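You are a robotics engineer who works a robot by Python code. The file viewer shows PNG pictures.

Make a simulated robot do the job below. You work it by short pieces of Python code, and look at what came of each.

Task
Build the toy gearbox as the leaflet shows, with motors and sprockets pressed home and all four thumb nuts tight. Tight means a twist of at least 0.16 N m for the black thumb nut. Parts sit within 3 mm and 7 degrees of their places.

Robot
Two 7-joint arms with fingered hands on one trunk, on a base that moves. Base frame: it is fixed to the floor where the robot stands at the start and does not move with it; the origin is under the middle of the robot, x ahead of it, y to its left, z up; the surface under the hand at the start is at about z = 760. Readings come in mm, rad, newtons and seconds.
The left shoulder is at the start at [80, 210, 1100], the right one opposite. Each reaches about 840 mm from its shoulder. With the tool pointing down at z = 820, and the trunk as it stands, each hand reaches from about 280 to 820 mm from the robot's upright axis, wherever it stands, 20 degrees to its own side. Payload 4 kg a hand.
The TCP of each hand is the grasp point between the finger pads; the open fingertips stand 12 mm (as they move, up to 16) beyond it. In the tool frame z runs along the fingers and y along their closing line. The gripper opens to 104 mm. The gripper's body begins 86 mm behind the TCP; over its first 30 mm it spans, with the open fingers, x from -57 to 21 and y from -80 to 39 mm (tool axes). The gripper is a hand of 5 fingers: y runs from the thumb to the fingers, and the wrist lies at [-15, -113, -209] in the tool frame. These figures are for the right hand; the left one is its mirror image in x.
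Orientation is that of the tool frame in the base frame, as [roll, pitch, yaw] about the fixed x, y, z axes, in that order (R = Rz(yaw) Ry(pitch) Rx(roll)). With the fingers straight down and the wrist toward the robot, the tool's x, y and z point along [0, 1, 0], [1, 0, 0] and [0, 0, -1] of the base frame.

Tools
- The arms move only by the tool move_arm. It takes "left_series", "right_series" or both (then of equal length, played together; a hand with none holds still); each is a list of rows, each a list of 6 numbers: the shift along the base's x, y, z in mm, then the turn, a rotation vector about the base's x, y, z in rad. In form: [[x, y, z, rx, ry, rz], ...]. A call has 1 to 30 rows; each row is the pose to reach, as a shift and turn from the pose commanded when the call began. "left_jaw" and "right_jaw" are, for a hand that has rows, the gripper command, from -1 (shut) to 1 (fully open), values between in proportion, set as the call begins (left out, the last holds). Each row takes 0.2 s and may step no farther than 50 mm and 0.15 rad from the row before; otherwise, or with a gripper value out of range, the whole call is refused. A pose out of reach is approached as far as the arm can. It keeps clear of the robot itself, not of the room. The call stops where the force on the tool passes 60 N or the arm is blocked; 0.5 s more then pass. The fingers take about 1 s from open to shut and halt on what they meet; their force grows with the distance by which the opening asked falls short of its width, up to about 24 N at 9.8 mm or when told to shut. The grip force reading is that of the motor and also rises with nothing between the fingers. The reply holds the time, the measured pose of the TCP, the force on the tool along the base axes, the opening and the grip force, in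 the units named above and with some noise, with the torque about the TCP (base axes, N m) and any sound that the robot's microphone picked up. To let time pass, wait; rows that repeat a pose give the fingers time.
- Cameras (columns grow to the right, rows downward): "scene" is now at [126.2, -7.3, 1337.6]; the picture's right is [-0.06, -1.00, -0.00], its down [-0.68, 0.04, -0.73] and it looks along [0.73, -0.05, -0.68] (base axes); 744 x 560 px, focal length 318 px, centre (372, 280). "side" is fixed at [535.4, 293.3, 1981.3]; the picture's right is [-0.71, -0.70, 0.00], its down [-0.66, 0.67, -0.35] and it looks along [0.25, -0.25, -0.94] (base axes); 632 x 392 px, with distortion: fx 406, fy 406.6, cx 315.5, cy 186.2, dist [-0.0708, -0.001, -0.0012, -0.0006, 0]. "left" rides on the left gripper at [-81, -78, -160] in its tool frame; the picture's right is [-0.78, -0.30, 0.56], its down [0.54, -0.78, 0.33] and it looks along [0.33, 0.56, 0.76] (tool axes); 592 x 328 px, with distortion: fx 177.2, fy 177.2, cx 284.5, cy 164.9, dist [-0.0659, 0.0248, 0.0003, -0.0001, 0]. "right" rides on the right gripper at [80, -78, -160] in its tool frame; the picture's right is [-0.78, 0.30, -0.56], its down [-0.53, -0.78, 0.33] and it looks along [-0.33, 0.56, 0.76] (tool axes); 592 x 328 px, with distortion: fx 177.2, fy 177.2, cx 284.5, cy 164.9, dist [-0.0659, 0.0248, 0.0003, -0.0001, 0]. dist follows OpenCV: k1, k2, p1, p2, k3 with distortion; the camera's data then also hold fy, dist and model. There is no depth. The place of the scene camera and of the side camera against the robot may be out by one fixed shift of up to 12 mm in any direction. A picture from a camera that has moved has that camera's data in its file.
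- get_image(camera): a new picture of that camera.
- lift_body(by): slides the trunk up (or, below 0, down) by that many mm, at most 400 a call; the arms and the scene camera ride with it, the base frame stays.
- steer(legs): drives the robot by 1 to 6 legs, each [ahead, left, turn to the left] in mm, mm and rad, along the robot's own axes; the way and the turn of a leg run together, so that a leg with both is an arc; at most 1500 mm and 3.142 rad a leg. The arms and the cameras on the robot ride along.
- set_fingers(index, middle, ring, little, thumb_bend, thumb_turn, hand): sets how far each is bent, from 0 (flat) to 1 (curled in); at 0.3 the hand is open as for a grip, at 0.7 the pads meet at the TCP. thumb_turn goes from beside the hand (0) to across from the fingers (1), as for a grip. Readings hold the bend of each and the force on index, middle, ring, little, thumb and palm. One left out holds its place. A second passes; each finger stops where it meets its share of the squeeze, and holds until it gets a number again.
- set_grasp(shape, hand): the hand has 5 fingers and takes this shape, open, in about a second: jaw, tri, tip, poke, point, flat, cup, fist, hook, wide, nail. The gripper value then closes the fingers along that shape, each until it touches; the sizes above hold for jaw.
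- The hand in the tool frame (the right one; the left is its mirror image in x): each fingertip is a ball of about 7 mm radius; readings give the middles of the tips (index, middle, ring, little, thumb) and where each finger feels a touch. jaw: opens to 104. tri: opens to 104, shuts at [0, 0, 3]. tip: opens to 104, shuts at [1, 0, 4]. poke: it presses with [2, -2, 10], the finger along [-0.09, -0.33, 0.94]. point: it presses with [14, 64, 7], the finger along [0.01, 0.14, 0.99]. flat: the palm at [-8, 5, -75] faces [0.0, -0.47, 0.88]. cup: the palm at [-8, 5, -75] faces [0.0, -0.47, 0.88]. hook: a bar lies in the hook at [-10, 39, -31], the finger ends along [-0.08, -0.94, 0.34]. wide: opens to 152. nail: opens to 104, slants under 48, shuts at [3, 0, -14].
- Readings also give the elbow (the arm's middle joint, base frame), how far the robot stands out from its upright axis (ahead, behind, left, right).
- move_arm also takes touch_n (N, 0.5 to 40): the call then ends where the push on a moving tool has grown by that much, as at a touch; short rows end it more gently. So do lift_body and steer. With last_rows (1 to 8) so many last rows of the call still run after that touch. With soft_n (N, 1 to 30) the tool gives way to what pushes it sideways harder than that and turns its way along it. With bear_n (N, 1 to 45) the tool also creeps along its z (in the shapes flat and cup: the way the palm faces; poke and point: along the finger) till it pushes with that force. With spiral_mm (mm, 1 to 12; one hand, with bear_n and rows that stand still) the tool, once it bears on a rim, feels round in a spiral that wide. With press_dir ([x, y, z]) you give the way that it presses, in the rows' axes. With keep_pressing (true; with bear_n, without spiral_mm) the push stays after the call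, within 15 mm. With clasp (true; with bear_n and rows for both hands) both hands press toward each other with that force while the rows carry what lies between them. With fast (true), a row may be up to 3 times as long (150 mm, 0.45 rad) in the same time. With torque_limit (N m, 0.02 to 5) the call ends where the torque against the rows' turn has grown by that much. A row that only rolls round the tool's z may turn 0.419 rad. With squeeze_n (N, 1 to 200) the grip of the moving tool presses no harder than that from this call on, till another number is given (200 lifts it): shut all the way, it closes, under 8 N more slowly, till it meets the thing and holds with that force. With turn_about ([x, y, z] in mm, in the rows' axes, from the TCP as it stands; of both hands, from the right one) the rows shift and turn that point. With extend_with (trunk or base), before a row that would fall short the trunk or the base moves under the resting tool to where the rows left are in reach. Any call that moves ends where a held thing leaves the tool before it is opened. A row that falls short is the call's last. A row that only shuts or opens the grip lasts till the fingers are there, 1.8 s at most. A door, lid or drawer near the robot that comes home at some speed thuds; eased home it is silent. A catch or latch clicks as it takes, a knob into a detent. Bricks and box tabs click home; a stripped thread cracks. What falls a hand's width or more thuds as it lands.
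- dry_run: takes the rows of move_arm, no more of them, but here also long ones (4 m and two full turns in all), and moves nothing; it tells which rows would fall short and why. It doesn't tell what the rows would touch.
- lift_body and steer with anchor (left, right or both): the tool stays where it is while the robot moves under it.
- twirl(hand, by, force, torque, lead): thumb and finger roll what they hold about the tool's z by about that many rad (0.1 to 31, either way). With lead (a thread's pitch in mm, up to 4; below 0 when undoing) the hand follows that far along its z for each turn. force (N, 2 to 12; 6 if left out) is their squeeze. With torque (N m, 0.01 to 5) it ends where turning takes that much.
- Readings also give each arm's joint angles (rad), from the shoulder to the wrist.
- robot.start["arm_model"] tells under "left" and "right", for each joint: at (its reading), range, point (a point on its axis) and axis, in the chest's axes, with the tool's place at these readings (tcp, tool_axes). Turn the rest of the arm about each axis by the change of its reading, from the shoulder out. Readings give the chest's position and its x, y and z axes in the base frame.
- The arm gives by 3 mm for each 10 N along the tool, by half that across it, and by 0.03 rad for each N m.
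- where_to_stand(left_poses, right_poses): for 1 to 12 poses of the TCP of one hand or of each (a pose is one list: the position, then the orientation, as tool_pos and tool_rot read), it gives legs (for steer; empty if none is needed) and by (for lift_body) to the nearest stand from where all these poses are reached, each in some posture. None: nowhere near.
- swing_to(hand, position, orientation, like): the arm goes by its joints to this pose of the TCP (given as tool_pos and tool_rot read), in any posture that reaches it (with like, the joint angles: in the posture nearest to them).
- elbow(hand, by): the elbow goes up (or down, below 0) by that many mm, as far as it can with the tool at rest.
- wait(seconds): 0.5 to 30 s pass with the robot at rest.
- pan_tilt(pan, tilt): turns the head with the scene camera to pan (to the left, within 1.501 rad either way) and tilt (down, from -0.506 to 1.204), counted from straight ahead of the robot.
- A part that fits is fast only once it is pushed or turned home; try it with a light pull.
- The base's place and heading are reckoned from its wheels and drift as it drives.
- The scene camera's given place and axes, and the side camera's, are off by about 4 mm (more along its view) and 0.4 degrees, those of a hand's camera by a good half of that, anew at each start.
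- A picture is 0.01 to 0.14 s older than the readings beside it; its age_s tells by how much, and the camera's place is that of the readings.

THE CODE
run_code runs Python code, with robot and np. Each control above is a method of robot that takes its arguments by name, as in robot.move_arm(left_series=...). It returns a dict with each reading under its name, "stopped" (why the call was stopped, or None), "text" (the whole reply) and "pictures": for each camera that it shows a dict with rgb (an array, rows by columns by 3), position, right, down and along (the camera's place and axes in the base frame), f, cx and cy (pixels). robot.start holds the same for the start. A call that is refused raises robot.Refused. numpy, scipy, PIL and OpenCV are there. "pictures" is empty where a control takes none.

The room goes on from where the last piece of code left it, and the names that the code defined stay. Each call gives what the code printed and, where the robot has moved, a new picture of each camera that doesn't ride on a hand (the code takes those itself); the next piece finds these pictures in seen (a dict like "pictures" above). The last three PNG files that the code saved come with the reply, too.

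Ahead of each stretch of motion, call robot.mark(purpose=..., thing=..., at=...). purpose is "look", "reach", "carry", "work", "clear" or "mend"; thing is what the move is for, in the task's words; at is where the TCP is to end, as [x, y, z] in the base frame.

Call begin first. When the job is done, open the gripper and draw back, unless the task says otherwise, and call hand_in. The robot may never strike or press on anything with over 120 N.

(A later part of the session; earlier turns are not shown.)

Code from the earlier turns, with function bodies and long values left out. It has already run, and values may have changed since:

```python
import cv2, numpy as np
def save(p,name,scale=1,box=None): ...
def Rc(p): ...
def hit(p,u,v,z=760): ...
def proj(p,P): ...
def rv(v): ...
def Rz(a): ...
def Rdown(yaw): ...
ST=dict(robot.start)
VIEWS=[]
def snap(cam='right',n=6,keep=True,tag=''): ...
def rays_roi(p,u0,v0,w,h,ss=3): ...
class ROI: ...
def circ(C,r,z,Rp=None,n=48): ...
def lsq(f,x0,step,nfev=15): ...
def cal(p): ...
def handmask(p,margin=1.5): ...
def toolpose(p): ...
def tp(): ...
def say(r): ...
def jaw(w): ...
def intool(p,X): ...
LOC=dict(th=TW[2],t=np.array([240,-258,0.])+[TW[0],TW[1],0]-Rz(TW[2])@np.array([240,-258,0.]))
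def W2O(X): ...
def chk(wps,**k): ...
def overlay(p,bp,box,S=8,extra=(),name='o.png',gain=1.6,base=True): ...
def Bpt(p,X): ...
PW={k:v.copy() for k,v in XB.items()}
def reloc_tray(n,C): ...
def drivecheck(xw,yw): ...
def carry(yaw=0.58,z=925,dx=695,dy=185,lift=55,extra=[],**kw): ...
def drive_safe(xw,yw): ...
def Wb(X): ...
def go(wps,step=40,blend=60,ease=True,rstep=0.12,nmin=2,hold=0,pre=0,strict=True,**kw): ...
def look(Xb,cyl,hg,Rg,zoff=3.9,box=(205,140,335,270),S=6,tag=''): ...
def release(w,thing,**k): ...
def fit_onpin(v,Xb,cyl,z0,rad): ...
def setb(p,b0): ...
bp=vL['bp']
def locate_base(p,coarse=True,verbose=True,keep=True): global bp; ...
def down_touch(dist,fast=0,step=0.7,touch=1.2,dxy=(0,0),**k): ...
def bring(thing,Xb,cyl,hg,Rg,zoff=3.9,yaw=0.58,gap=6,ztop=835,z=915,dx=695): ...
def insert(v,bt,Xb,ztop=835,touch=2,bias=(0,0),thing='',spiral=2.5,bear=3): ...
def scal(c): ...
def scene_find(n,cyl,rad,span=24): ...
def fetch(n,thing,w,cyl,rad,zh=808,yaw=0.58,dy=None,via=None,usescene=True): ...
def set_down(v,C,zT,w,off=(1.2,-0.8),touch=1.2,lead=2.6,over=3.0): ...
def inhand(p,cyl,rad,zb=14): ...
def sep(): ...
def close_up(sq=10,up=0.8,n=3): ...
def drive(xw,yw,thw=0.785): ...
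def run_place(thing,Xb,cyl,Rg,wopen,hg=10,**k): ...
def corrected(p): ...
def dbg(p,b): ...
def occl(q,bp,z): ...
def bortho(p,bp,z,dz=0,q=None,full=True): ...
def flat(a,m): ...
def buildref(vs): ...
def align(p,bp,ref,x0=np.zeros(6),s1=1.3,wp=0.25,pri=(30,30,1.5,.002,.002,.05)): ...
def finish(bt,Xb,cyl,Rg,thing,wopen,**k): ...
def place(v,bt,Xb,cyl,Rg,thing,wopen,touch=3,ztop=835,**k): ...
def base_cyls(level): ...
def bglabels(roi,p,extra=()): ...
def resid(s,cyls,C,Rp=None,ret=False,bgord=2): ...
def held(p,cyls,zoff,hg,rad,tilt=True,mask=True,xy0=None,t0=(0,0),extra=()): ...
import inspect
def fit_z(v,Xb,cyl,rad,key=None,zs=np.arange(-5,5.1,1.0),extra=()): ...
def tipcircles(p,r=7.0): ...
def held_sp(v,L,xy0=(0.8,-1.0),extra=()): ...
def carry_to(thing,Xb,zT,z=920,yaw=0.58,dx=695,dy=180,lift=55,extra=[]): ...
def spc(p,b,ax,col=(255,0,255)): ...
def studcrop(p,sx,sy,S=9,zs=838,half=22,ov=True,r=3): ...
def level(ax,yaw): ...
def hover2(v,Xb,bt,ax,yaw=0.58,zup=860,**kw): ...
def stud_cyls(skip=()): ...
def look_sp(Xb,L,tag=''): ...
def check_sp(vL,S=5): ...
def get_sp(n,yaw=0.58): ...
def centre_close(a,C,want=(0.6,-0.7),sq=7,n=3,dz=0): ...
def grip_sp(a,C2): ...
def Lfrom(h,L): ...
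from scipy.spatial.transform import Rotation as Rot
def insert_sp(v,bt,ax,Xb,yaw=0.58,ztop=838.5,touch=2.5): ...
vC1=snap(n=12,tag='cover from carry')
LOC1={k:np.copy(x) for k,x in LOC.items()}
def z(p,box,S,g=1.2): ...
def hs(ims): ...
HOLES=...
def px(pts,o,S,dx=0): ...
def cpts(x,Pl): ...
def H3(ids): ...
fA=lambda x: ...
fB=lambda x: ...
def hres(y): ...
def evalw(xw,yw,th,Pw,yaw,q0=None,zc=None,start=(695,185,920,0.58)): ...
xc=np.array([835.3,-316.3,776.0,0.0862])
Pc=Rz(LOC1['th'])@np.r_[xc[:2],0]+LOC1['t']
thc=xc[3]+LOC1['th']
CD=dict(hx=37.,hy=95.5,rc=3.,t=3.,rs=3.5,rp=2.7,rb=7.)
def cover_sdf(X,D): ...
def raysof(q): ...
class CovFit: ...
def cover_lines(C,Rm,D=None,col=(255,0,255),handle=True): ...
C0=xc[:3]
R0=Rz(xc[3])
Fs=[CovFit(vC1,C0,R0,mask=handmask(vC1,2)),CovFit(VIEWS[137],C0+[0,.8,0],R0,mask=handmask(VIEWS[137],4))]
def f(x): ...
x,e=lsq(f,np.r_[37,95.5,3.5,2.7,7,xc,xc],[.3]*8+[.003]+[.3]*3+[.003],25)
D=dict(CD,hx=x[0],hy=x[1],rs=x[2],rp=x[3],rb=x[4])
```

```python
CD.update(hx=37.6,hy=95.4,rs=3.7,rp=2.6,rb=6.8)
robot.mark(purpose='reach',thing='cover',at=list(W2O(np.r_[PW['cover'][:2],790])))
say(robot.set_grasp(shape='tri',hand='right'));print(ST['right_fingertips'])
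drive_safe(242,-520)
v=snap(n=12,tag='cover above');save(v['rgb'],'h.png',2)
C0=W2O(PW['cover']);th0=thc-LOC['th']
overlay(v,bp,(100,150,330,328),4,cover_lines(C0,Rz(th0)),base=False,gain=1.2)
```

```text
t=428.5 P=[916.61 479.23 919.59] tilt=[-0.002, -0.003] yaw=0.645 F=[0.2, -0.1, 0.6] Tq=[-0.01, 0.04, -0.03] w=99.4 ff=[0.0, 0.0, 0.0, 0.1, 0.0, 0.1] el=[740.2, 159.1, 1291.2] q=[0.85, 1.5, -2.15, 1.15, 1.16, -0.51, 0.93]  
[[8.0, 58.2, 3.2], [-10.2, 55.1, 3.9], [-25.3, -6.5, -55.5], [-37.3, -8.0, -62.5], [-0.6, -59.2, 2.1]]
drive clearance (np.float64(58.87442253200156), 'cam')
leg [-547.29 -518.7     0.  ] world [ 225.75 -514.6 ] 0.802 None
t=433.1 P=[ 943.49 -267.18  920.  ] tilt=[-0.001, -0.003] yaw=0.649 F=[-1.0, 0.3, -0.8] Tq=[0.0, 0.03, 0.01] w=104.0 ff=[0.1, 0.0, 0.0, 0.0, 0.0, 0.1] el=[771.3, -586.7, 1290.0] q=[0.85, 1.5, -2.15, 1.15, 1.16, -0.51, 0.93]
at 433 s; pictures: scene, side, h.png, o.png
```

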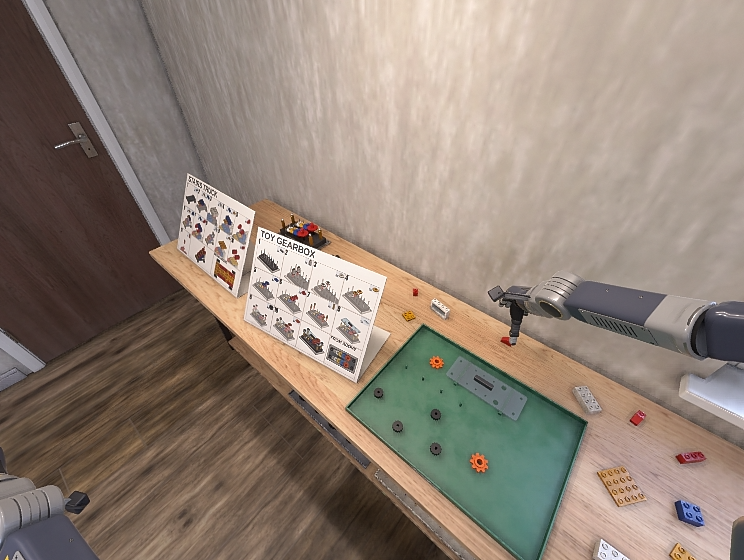

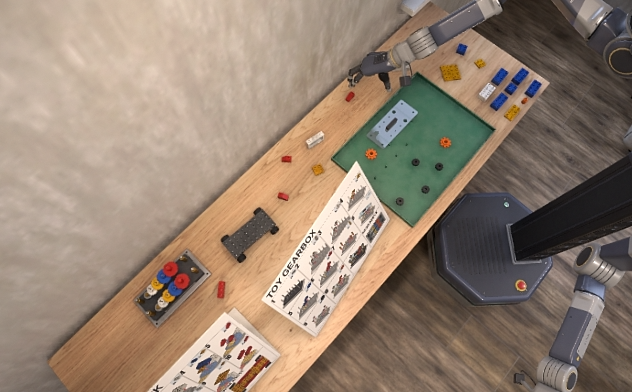

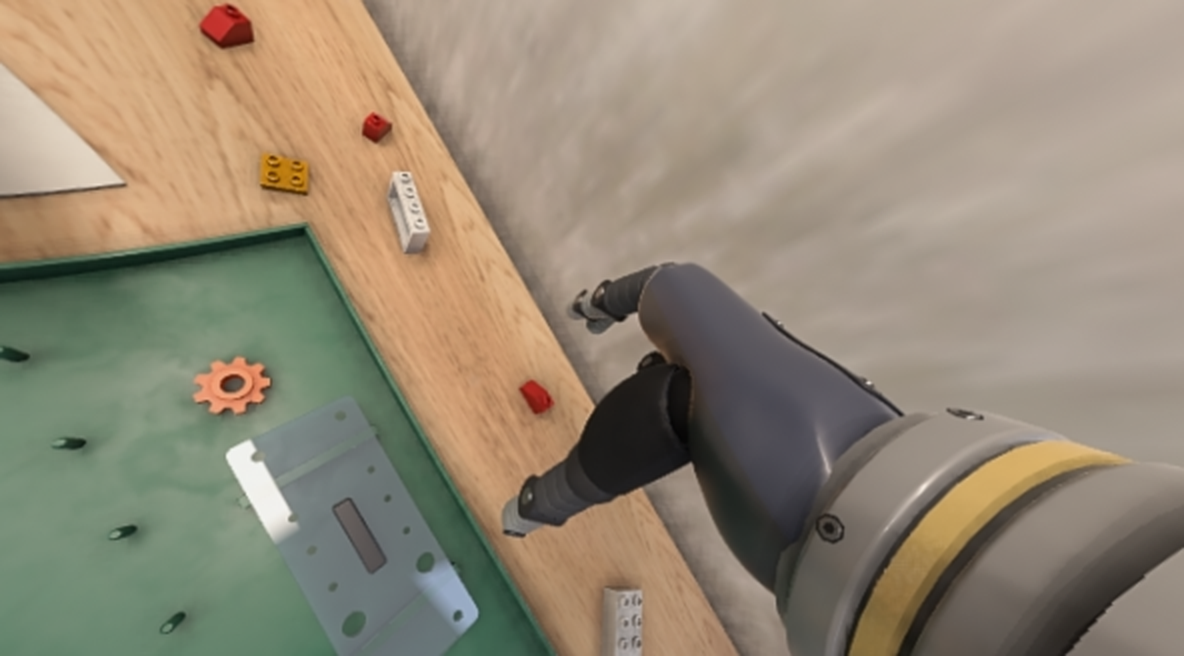

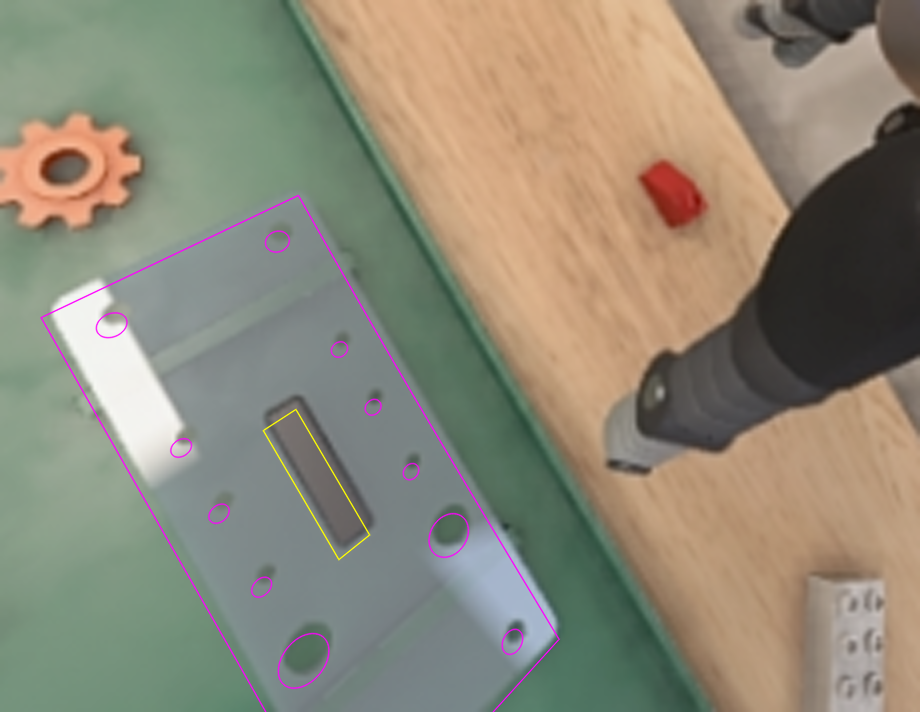

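```python
def fit_cover(p,C0,th0,mask=None,freez=False,coarse=True):
    mask=handmask(p,3) if mask is None else mask
    if coarse:
        F=CovFit(p,C0,Rz(th0),mask=mask,band=9);gs=np.arange(-6,6.1,1.5)
        b=min((np.sum(F.resid(C0+[dx,dy,0],Rz(th0))**2),dx,dy) for dx in gs for dy in gs);C0=C0+[b[1],b[2],0]
    for k in range(2):
        F=CovFit(p,C0,Rz(th0),mask=mask)
        if freez: x,e=lsq(lambda x:F.resid(x[:3],Rz(x[3])),np.r_[C0,th0],[.3,.3,.5,.003],20);C0=x[:3];th0=x[3]
        else: x,e=lsq(lambda x:F.resid(np.r_[x[:2],C0[2]],Rz(x[2])),np.r_[C0[:2],th0],[.3,.3,.003],20);C0=np.r_[x[:2],C0[2]];th0=x[2]
    print('cover',C0,round(th0,4),round(e,2));return C0,th0
Cc,thv=fit_cover(v,C0,th0);fit_cover(v,Cc,thv,freez=True,coarse=False);reloc_tray('cover',Cc)
Rg=Rdown(thv);G=Cc+Rz(thv)@[0.7,2.5,0];G[2]=813
P,R=tp();wps=[(np.r_[G[:2]+(P-G)[:2]*0.12,860],None),(G,Rg)];print(chk(wps))
say(go(wps,right_jaw=jaw(26)));print(ST['right_fingertips'])
v=snap(n=12,tag='cover hover');Cc2,thv2=fit_cover(v,Cc,thv,coarse=False);fit_cover(v,Cc,thv,freez=True,coarse=False)
print('in tool',intool(v,Cc2))
overlay(v,bp,(150,100,400,328),4,cover_lines(Cc2,Rz(thv2))+tipcircles(v),base=False,gain=1.2)
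```

```text
cover [ 843.6  -301.69  776.  ] 0.0956 3.17
cover [ 843.59 -301.37  777.46] 0.0938 3.06
minclear 171 cam row 6/7; end q [ 0.8   1.17 -2.14  1.28  0.5  -1.02  1.91] elbow [ 748.04 -571.5  1193.5 ]
t=435.0 P=[ 842.48 -300.85  812.42] tilt=[0.002, -0.001] yaw=0.099 F=[-0.2, -0.4, 1.1] Tq=[0.01, 0.01, -0.01] w=25.5 ff=[0.0, 0.1, 0.0, 0.0, 0.0, 0.0] el=[752.3, -568.7, 1192.2] q=[0.8, 1.17, -2.14, 1.3, 0.49, -1.03, 1.92]  
[[9.8, 18.2, 4.3], [-9.5, 18.5, 2.5], [-25.3, -6.6, -56.8], [-37.1, -8.3, -62.9], [0.3, -20.0, 2.9]]
cover [ 843.39 -302.03  776.  ] 0.0957 2.62
cover [ 843.4  -302.03  775.99] 0.0957 2.62
in tool [-1.22  0.73 36.44]
at 435 s; pictures: scene, side, o.png
```

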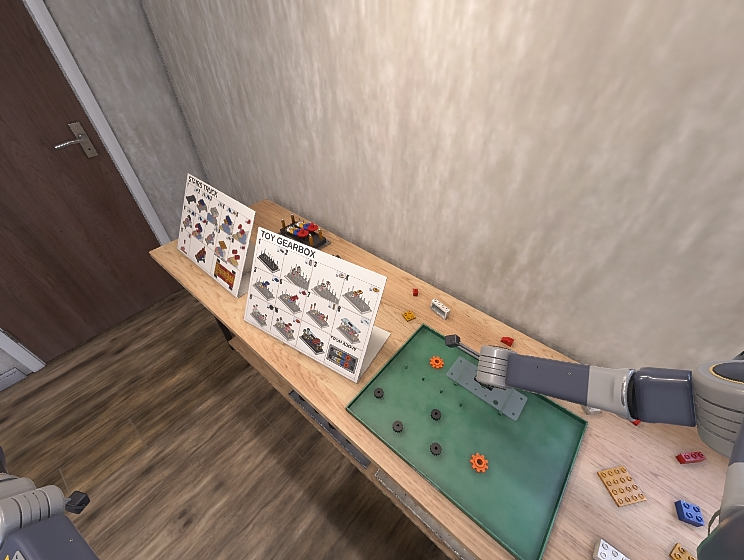

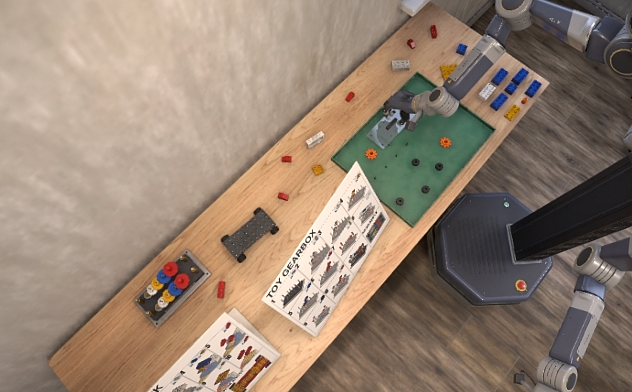

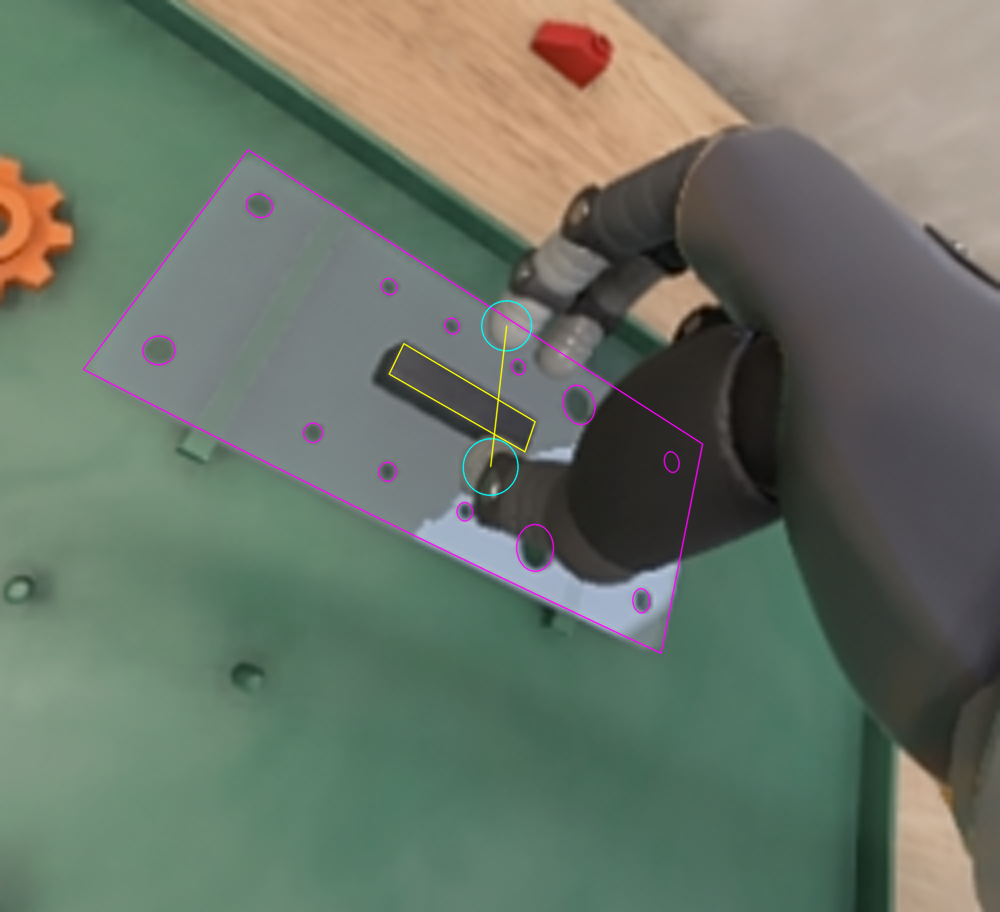

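```python
P,R=tp();d=(R@np.array([0.3,1.5,0]))[:2]
robot.mark(purpose='reach',thing='cover',at=[P[0]+d[0],P[1]+d[1],789.5])
r=down_touch(26,fast=18.5,step=0.7,touch=1.5,dxy=d);print(ST['right_touch'],ST['right_fingertips'])
a=snap(n=8,tag='cover down');Cc3,th3=fit_cover(a,Cc2,thv2,freez=True,coarse=False);print('in tool',intool(a,Cc3))
overlay(a,bp,(190,130,350,290),5,cover_lines(Cc3,Rz(th3))+tipcircles(a),base=False,gain=1.2)
```

```text
t=438.1 P=[ 845.22 -299.3   788.5 ] tilt=[0.002, -0.003] yaw=0.101 F=[0.3, 0.1, 1.4] Tq=[-0.01, 0.03, 0.01] w=26.2 ff=[0.0, 0.1, 0.0, 0.0, 1.0, 0.0] el=[742.8, -567.6, 1177.2] q=[0.78, 1.11, -2.15, 1.21, 0.46, -0.99, 1.92]  
[None, None, None, None, [3.8, -23.7, 12.1]] [[9.1, 19.8, 3.8], [-8.2, 19.6, 2.6], [-24.4, -6.9, -55.9], [-36.6, -7.8, -62.5], [-0.1, -21.4, 3.0]]
cover [ 843.89 -301.49  776.37] 0.0955 2.53
in tool [-2.   -1.57 12.12]
at 438 s; pictures: scene, side, o.png
```

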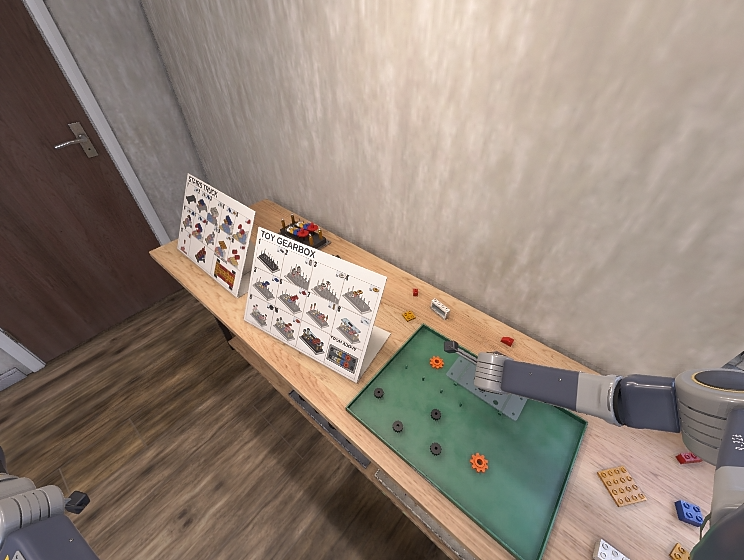

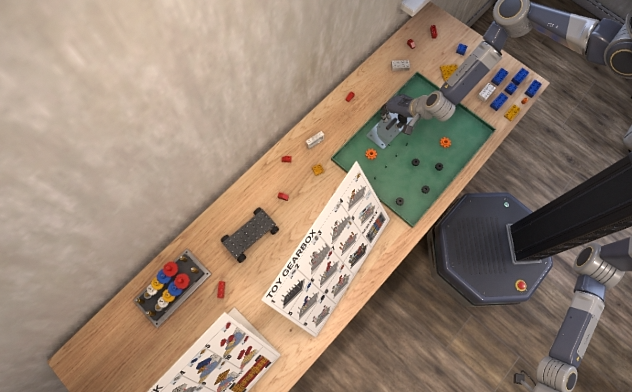

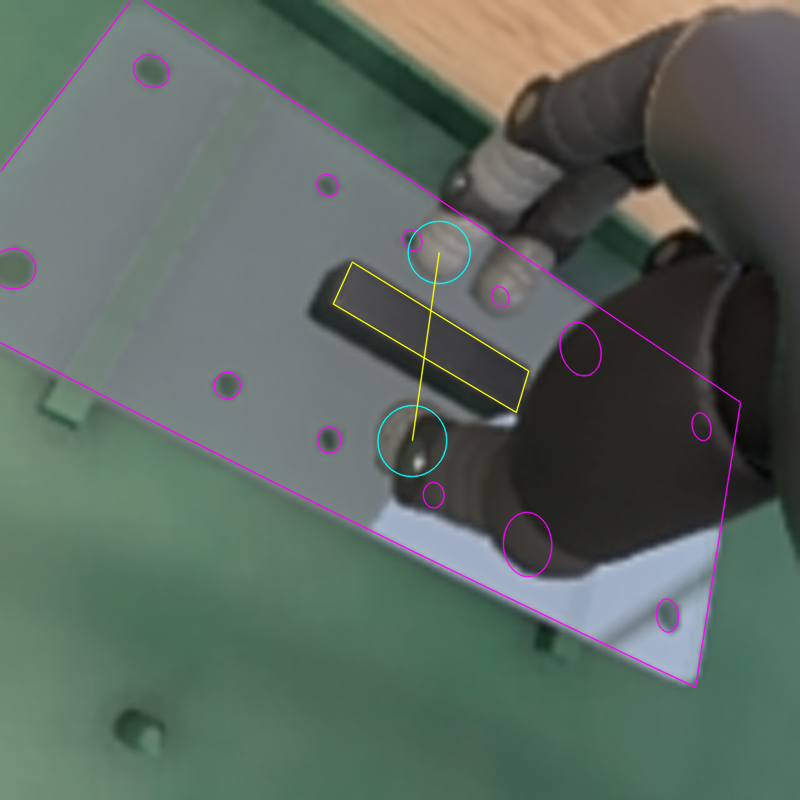

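```python
say(robot.move_arm(right_series=[[0,0,1.0,0,0,0]]*3,right_jaw=-1,squeeze_n=14));print(ST['right_fingertips'],ST['right_touch'])
h=snap(n=10,tag='cover held')
def hmask_tri(p,m=3):
    k=handmask(p,m);q=cal(p);P,R=toolpose(p);t=p['tips'][1]
    for a_,r_ in [(t*(1-s)+np.array([t[0],t[1]*.55+22,-32])*s,8+2*s) for s in np.linspace(0,1,8)]:
        X=P+R@a_;uv=proj(q,X)[0];cv2.circle(k,(int(uv[0]),int(uv[1])),int(r_*177/((X-q['position'])@q['along'])+m),0,-1)
    return k
def held_cover(p,Ct,Rt,wp=1.0,xmask=None,verbose=True,pri=(5,5,3,.1,.1,.1)):
    """cover pose in the tool frame, from the prior (Ct,Rt)"""
    P,R=toolpose(p);mask=hmask_tri(p) if xmask is None else hmask_tri(p)*xmask;C0=P+R@Ct;R0=R@Rt;x=np.zeros(6);pri=np.array(pri)
    for k in range(2):
        F=CovFit(p,C0+x[:3],rv(x[3:])@R0,mask=mask)
        x,e=lsq(lambda x:np.r_[F.resid(C0+x[:3],rv(x[3:])@R0),12*x/pri],x,[.3,.3,.5,.005,.005,.003],20)
    C=C0+x[:3];Rm=rv(x[3:])@R0
    if verbose: print('cover: centre in tool',R.T@(C-P),'rot world',np.round(Rot.from_matrix(Rm).as_rotvec(),4).tolist(),'change',np.round(x,3).tolist(),round(e,2))
    return R.T@(C-P),R.T@Rm
P,R=toolpose(h);Ct,Rt=held_cover(h,R.T@(Cc3-P),R.T@Rz(th3))
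def show_cover(p,Ct,Rt,box=(150,115,370,295),S=5,extra=(),name='o.png',gain=1.3):
    P,R=toolpose(p);return overlay(p,bp,box,S,cover_lines(P+R@Ct,R@Rt)+list(extra),base=False,gain=gain,name=name)
show_cover(h,Ct,Rt);
```

```text
t=439.2 P=[ 843.65 -299.63  789.07] tilt=[0.003, -0.003] yaw=0.100 F=[-0.9, 0.9, 0.6] Tq=[0.02, 0.0, 0.01] w=8.7 ff=[0.7, 0.6, 0.0, 0.0, 1.5, 0.0] el=[745.2, -566.7, 1178.0] q=[0.78, 1.12, -2.15, 1.22, 0.46, -0.99, 1.92]  
[[9.3, 13.0, 4.3], [-9.2, 13.5, 4.1], [-24.4, -6.9, -55.9], [-36.6, -7.8, -62.5], [-0.1, -11.8, 2.4]] [[8.7, 7.0, 3.5], [-9.0, 5.2, 4.7], None, None, [0.2, -5.6, 2.8]]
cover: centre in tool [-2.07  0.04 12.87] rot world [0.0005, 0.0039, 0.0935] change [0.031, -0.238, -0.18, 0.0, 0.004, -0.002] 2.46
at 439 s; pictures: scene, side, o.png
```

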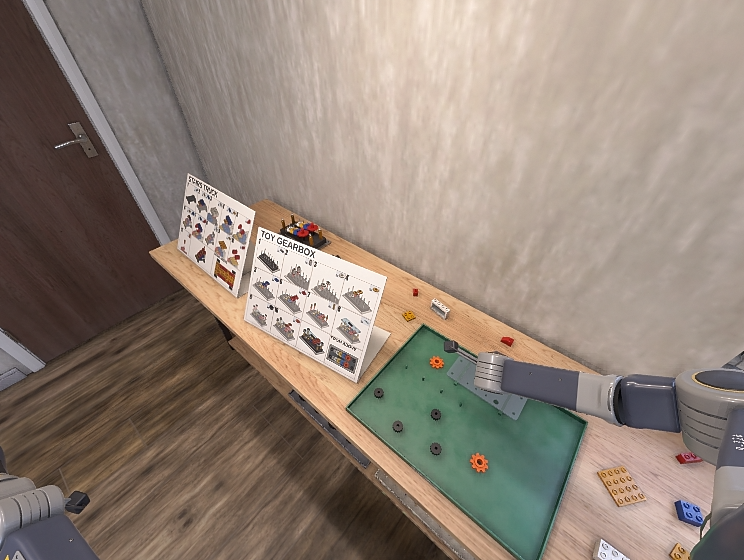

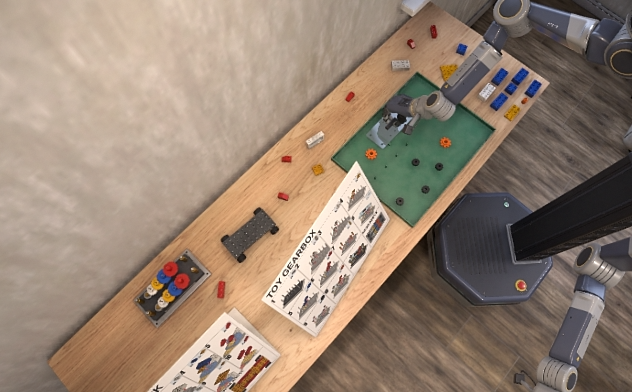

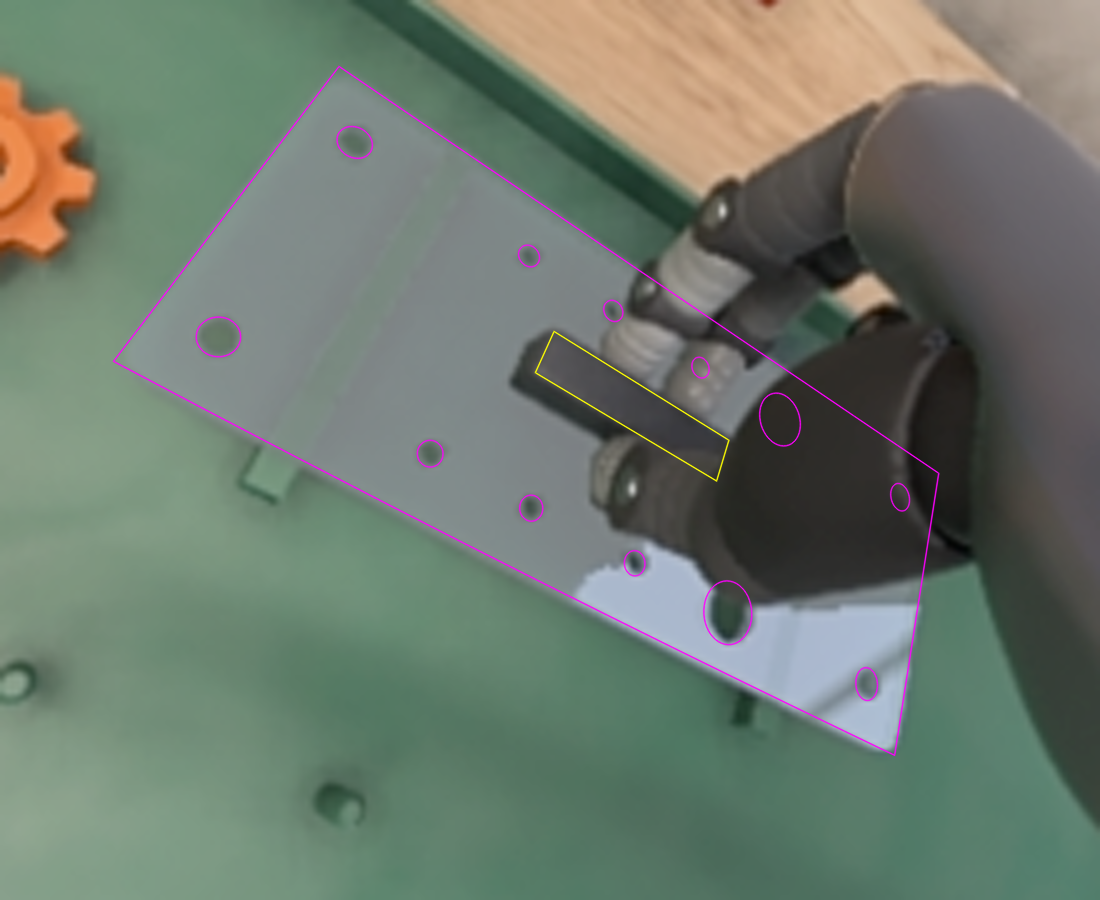

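```python
r=robot.get_image(camera='right');print([k for k in r.keys()]);print(r['text'][:1500])
```

```text
['stopped', 'text', 'taken', 'pictures']
taken
at 439 s; pictures: none, as the robot has not moved
```

```python
say(robot.wait(seconds=0.5));print(ST['right_fingertips'],ST['right_touch'],ST['right_grip_force'])
```

```text
t=439.7 P=[ 844.21 -300.96  787.89] tilt=[0.003, -0.002] yaw=0.099 F=[-0.8, 0.3, 0.3] Tq=[0.03, -0.01, 0.03] w=9.2 ff=[6.5, 5.7, 0.1, 0.0, 12.1, 0.0] el=[743.4, -567.2, 1180.3] q=[0.78, 1.11, -2.15, 1.21, 0.46, -0.99, 1.92]  
[[9.5, 11.1, 3.1], [-9.1, 12.4, 3.2], [-24.5, -7.0, -60.4], [-35.6, -7.3, -65.9], [0.1, -9.7, 2.8]] [[8.4, 7.0, 2.8], [-9.2, 6.7, 2.5], None, None, [0.4, -4.6, 2.4]] 13.8
at 440 s; pictures: scene, side
```

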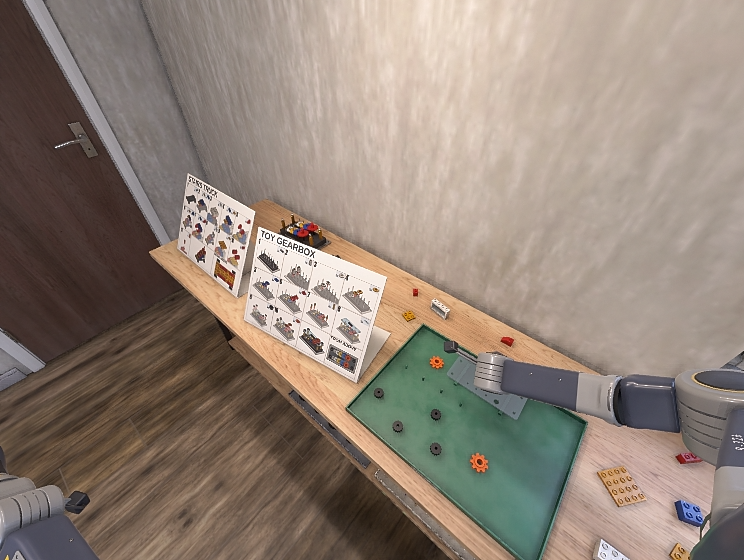

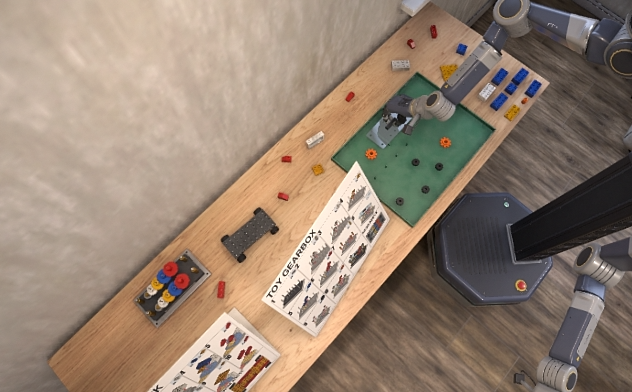

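```python
T=Wb([0,0,844]);robot.mark(purpose='carry',thing='cover',at=list(W2O([T[0],T[1],844])))
carry(yaw=0.03,z=925,dx=700,dy=185,lift=55,pre=2)
print(ST['right_fingertips'],ST['right_touch'])
vK=snap(n=12,tag='cover carried');Ct,Rt=held_cover(vK,Ct,Rt);show_cover(vK,Ct,Rt)
print(drivecheck(245,325))
```

```text
minclear 169 cam row 3/7; end q [ 0.76  1.4  -1.95  1.11  0.87 -0.99  1.51] elbow [ 764.99 -560.04 1255.51]
t=442.0 P=[ 946.25 -266.17  925.52] tilt=[-0.004, 0.003] yaw=0.093 F=[0.2, 0.7, -0.8] Tq=[0.0, -0.02, 0.0] w=8.9 ff=[5.9, 6.3, 0.0, 0.1, 12.2, 0.0] el=[764.0, -557.5, 1255.0] q=[0.76, 1.4, -1.94, 1.11, 0.86, -1.0, 1.51]  
[[9.0, 12.8, 3.9], [-9.0, 11.6, 3.3], [-24.4, -5.6, -65.3], [-36.7, -6.6, -70.6], [0.1, -9.7, 2.8]] [[8.7, 7.6, 4.2], [-9.5, 6.5, 3.7], None, None, [0.3, -5.7, 3.3]]
cover: centre in tool [-2.09  0.   11.64] rot world [0.0134, 0.0499, 0.1085] change [-0.024, -0.029, 1.236, 0.005, 0.04, 0.022] 3.23
(np.float64(62.49771843952672), 'wr')
at 442 s; pictures: scene, side, o.png
```

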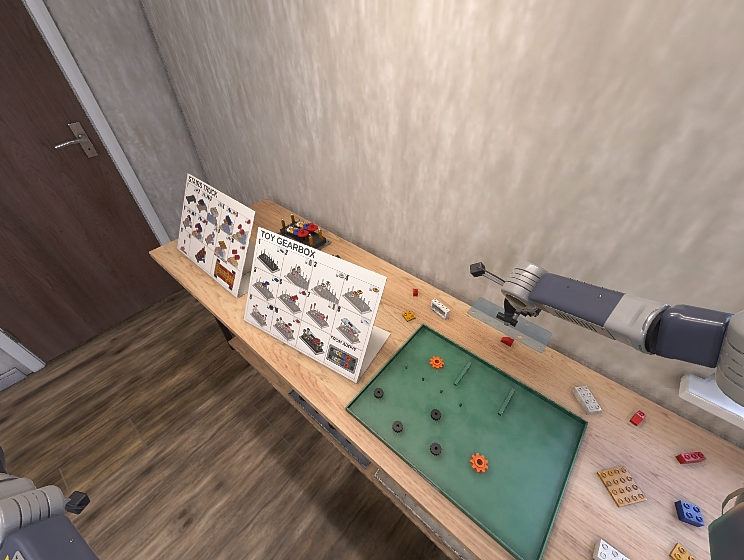

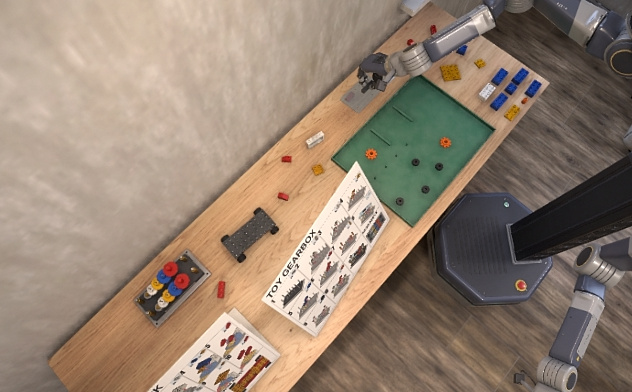

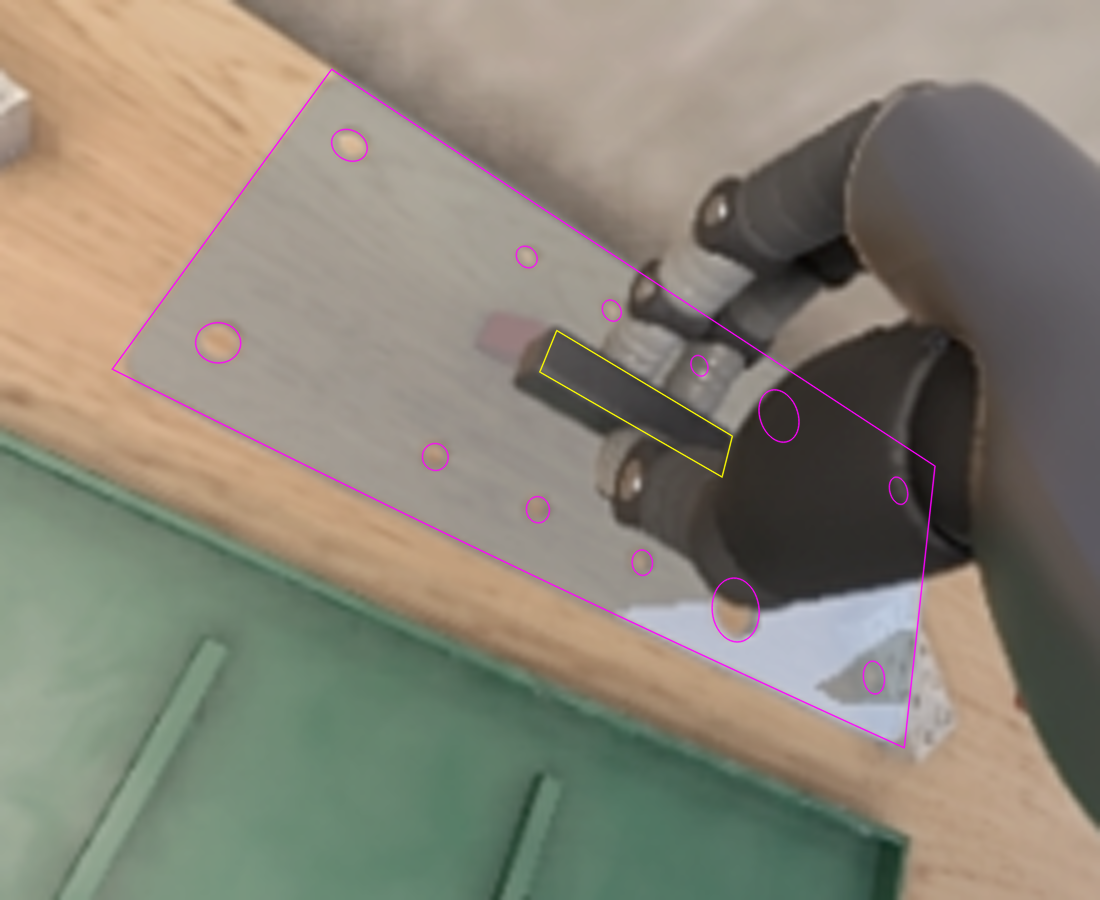

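```python
def cover_poly(p,Ct,Rt,m=3):
    P,R=toolpose(p);o=np.array([[sx*(CD['hx']+m),y,0] for sx in(1,-1) for y in np.linspace(-CD['hy']-m,CD['hy']+m,9)]);uv=proj(cal(p),P+R@Ct+o@(R@Rt).T)
    k=np.ones(p['rgb'].shape[:2],np.uint8);cv2.fillConvexPoly(k,cv2.convexHull(uv.round().astype(np.int32)),0);return k
def locate_cov(p,Ct,Rt,coarse=True):
    p['hm']=cv2.erode(hmask_tri(p,4)*cover_poly(p,Ct,Rt),np.ones((5,5),np.uint8));p['hm'][:2]=0;p['hm'][-2:]=0;p['hm'][:,:2]=0
    return locate_base(p,coarse)
drive_safe(250,325);print(ST['right_fingertips'],ST['right_touch'])
v=snap(n=12,tag='base cover');Ct1,Rt1=held_cover(v,Ct,Rt);locate_cov(v,Ct1,Rt1)
P,R=toolpose(v);overlay(v,v['bp'],(130,110,370,328),5,cover_lines(P+R@Ct1,R@Rt1),gain=1.3);
```

```text
drive clearance (np.float64(63.17405828702053), 'wr')
leg [613.85 576.67  -0.02] world [245.84 321.43] 0.783 None
t=447.1 P=[919.44 562.98 925.05] tilt=[-0.003, 0.004] yaw=0.078 F=[0.3, -0.3, -1.7] Tq=[-0.01, -0.03, -0.02] w=8.9 ff=[5.8, 6.1, 0.0, 0.1, 11.8, 0.2] el=[738.5, 271.1, 1253.6] q=[0.76, 1.4, -1.94, 1.11, 0.86, -1.0, 1.51]  
[[8.9, 10.5, 4.0], [-9.3, 10.2, 3.0], [-25.0, -3.8, -63.8], [-36.7, -6.6, -70.6], [0.1, -9.7, 2.8]] [[8.9, 6.8, 3.7], [-9.0, 6.7, 2.6], None, None, [-0.2, -4.6, 2.8]]
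cover: centre in tool [-2.43 -0.31 11.59] rot world [0.0004, 0.017, 0.0736] change [-0.285, -0.362, 0.049, -0.014, -0.032, -0.02] 3.64
base: shift [-10.01   5.74] dth 0.0119 dz 1.23 tilt [4.27 0.58] corr 0.95
at 447 s; pictures: scene, side, o.png
```

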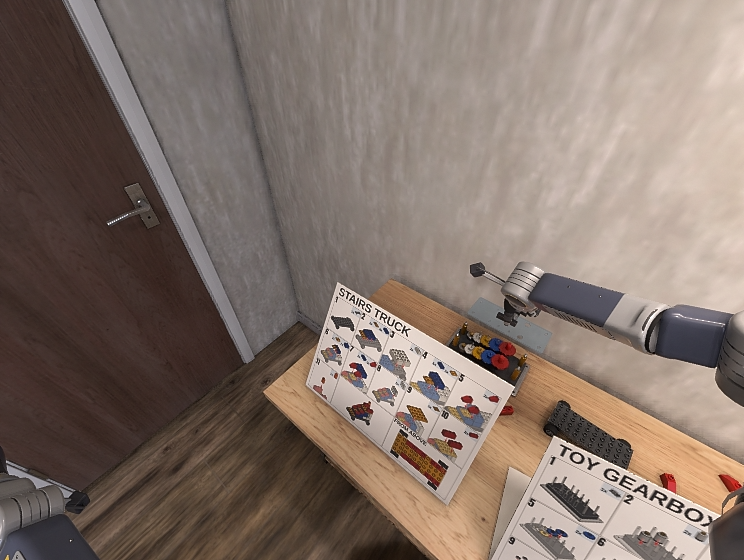

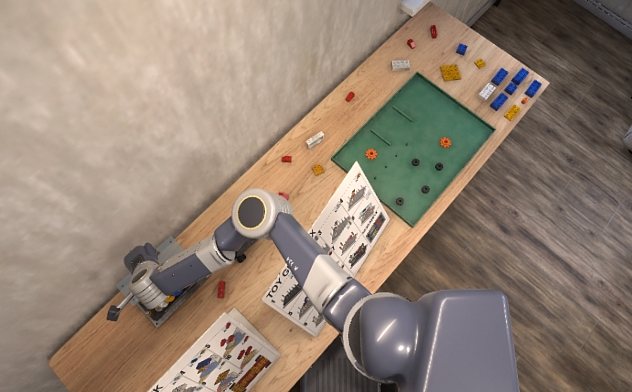

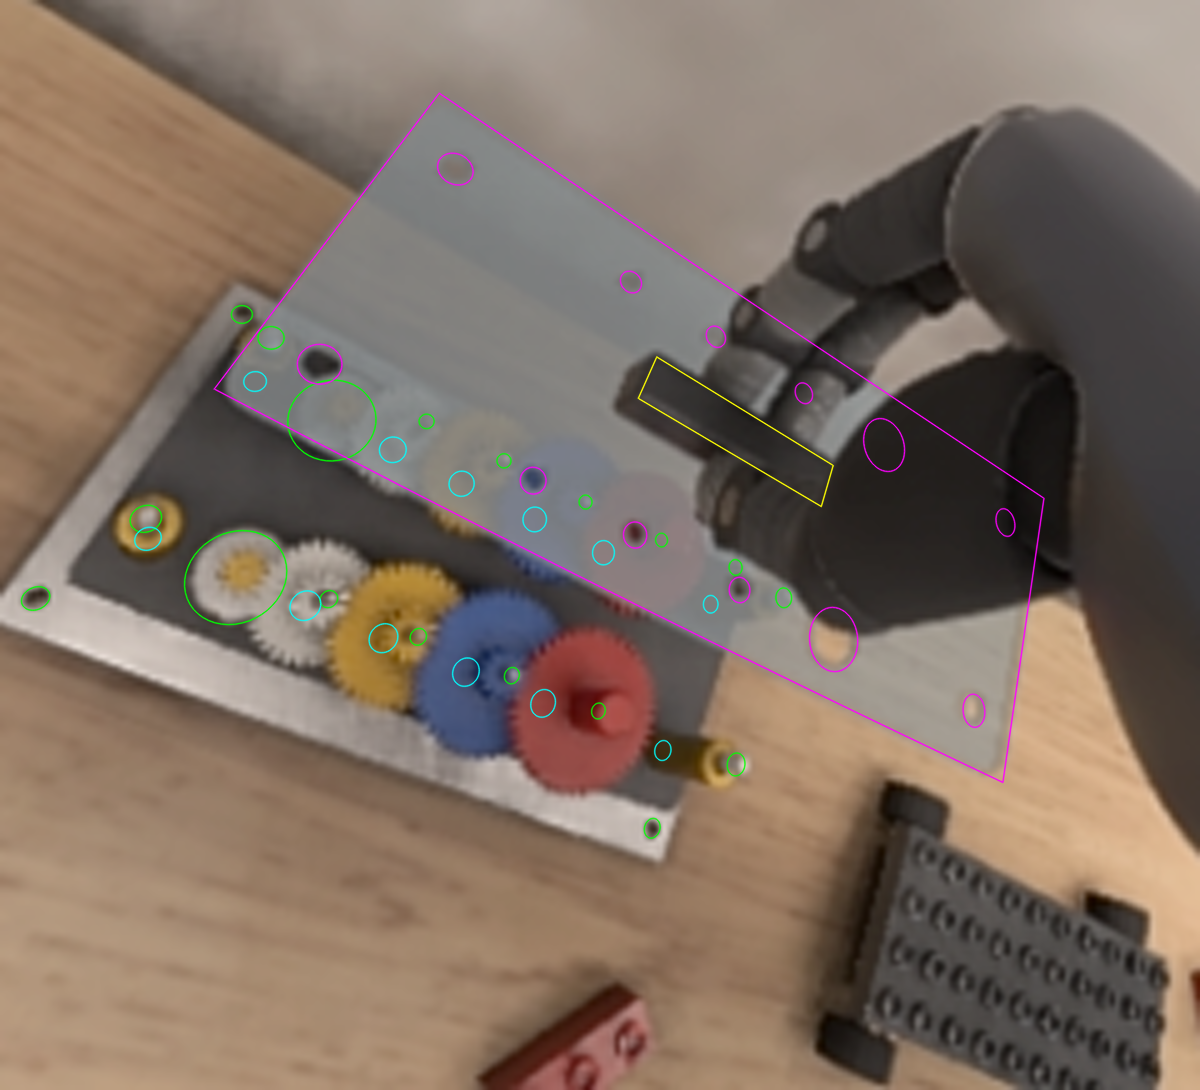

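```python
def cover_target(v,Ct,Rt,zmid):
    Rb=Rz(v['bp'][2]);Rh=Rb@Rt.T;T=Bpt(v,[0,0,zmid])-Rh@Ct;return T,Rh
def cover_err(v,Ct,Rt,zmid):
    P,R=toolpose(v);Rb=rv(v['bx'][3:])@Rz(v['bp'][2]);d=Bpt(v,[0,0,zmid])-(P+R@Ct);w=Rot.from_matrix(Rb@(R@Rt).T).as_rotvec()
    print('target - cover',d,'rot',np.round(w,4).tolist());return d,w
def base_lines(v):
    L=[]
    for x,y,r in HOLES:
        rr,zz=(6.2,846.3) if r>5 else (3,838) if r>3 else (2,835);L.append((circ(Bpt(v,[x,y,zz]),rr,0),(0,255,0)))
    return L
def look_cov(Ct,Rt,zmid,tag='',**k):
    v=snap(n=14,tag=tag);Ct,Rt=held_cover(v,Ct,Rt,**k);locate_cov(v,Ct,Rt,False);d,w=cover_err(v,Ct,Rt,zmid)
    show_cover(v,Ct,Rt,extra=base_lines(v),S=6,box=(160,118,345,280));return v,Ct,Rt,d,w
Ct,Rt=Ct1,Rt1
T,Rh=cover_target(v,Ct,Rt,854);wps=[(T+[0,0,18],Rh),(T,Rh)];s=chk(wps,blend=15,step=22);print(s);assert float(s.split()[1])>20
say(go(wps,blend=15,step=22));print(ST['right_fingertips'],ST['right_touch'])
v,Ct,Rt,d,w=look_cov(Ct,Rt,848,'cover hover')
```

```text
minclear 44 wr row 5/6; end q [ 0.68  1.27 -2.01  1.05  0.73 -0.94  1.63] elbow [ 725.68  290.92 1221.53]
t=448.6 P=[891.07 576.27 866.07] tilt=[0.009, 0.007] yaw=0.099 F=[0.5, 0.4, -1.1] Tq=[0.02, 0.0, 0.02] w=8.9 ff=[5.8, 6.1, 0.0, 0.0, 11.8, 0.0] el=[726.5, 288.1, 1222.5] q=[0.69, 1.27, -2.0, 1.06, 0.72, -0.95, 1.64]  
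[[8.9, 10.5, 4.0], [-9.3, 10.2, 3.0], [-25.0, -3.8, -63.8], [-36.7, -6.6, -70.6], [0.1, -9.7, 2.8]] [[9.1, 6.7, 4.1], [-9.3, 7.1, 3.4], None, None, [-0.7, -4.9, 3.6]]
cover: centre in tool [-1.16 -0.93 10.08] rot world [0.0119, 0.0532, 0.0991] change [-0.758, 1.193, 1.507, 0.007, 0.049, 0.004] 4.44
base: shift [-0.88  0.21] dth -0.0005 dz 0.24 tilt [4.3  0.23] corr 0.903
target - cover [ 1.42 -1.89 -7.74] rot [-0.005, -0.0535, -0.0008]
at 449 s; pictures: scene, side, o.png
```

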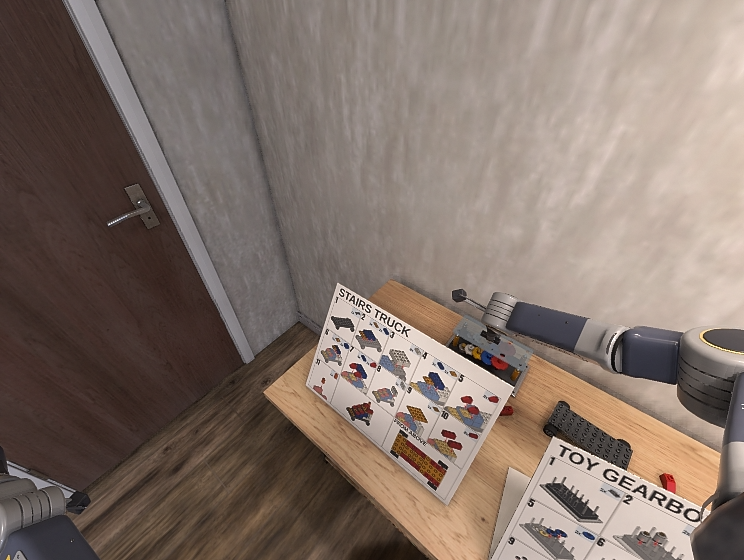

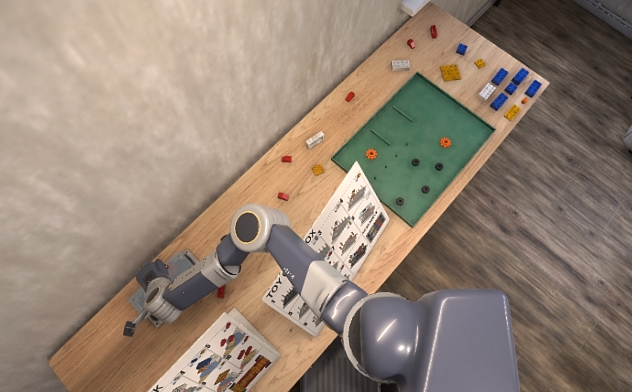

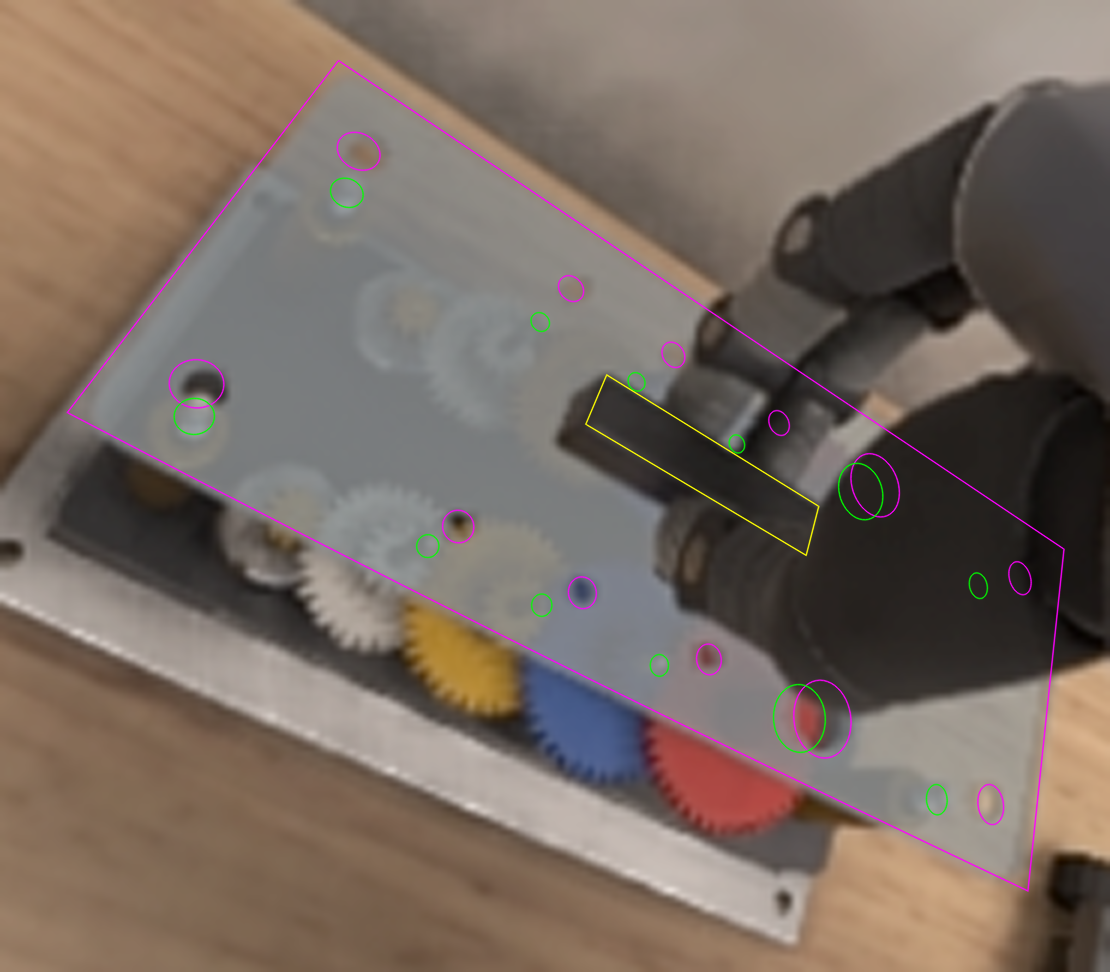

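```python
vH=v;vB=[p for p in VIEWS if p['tag']=='base cover'][-1]
locate_cov(vH,Ct1,Rt1,False);cover_err(vH,Ct1,Rt1,848)
show_cover(vH,Ct1,Rt1,extra=base_lines(vH),S=7,box=(160,118,345,280));
save(np.vstack([z(vB,(160,118,345,280),4),z(vH,(160,118,345,280),4)]),'h.png')
```

```text
base: shift [-0.01  0.05] dth 0.0 dz 0.27 tilt [ 4.08 -0.01] corr 0.894
target - cover [ 0.64 -0.63 -6.2 ] rot [0.0015, -0.0048, 0.0036]
at 449 s; pictures: o.png, h.png
```

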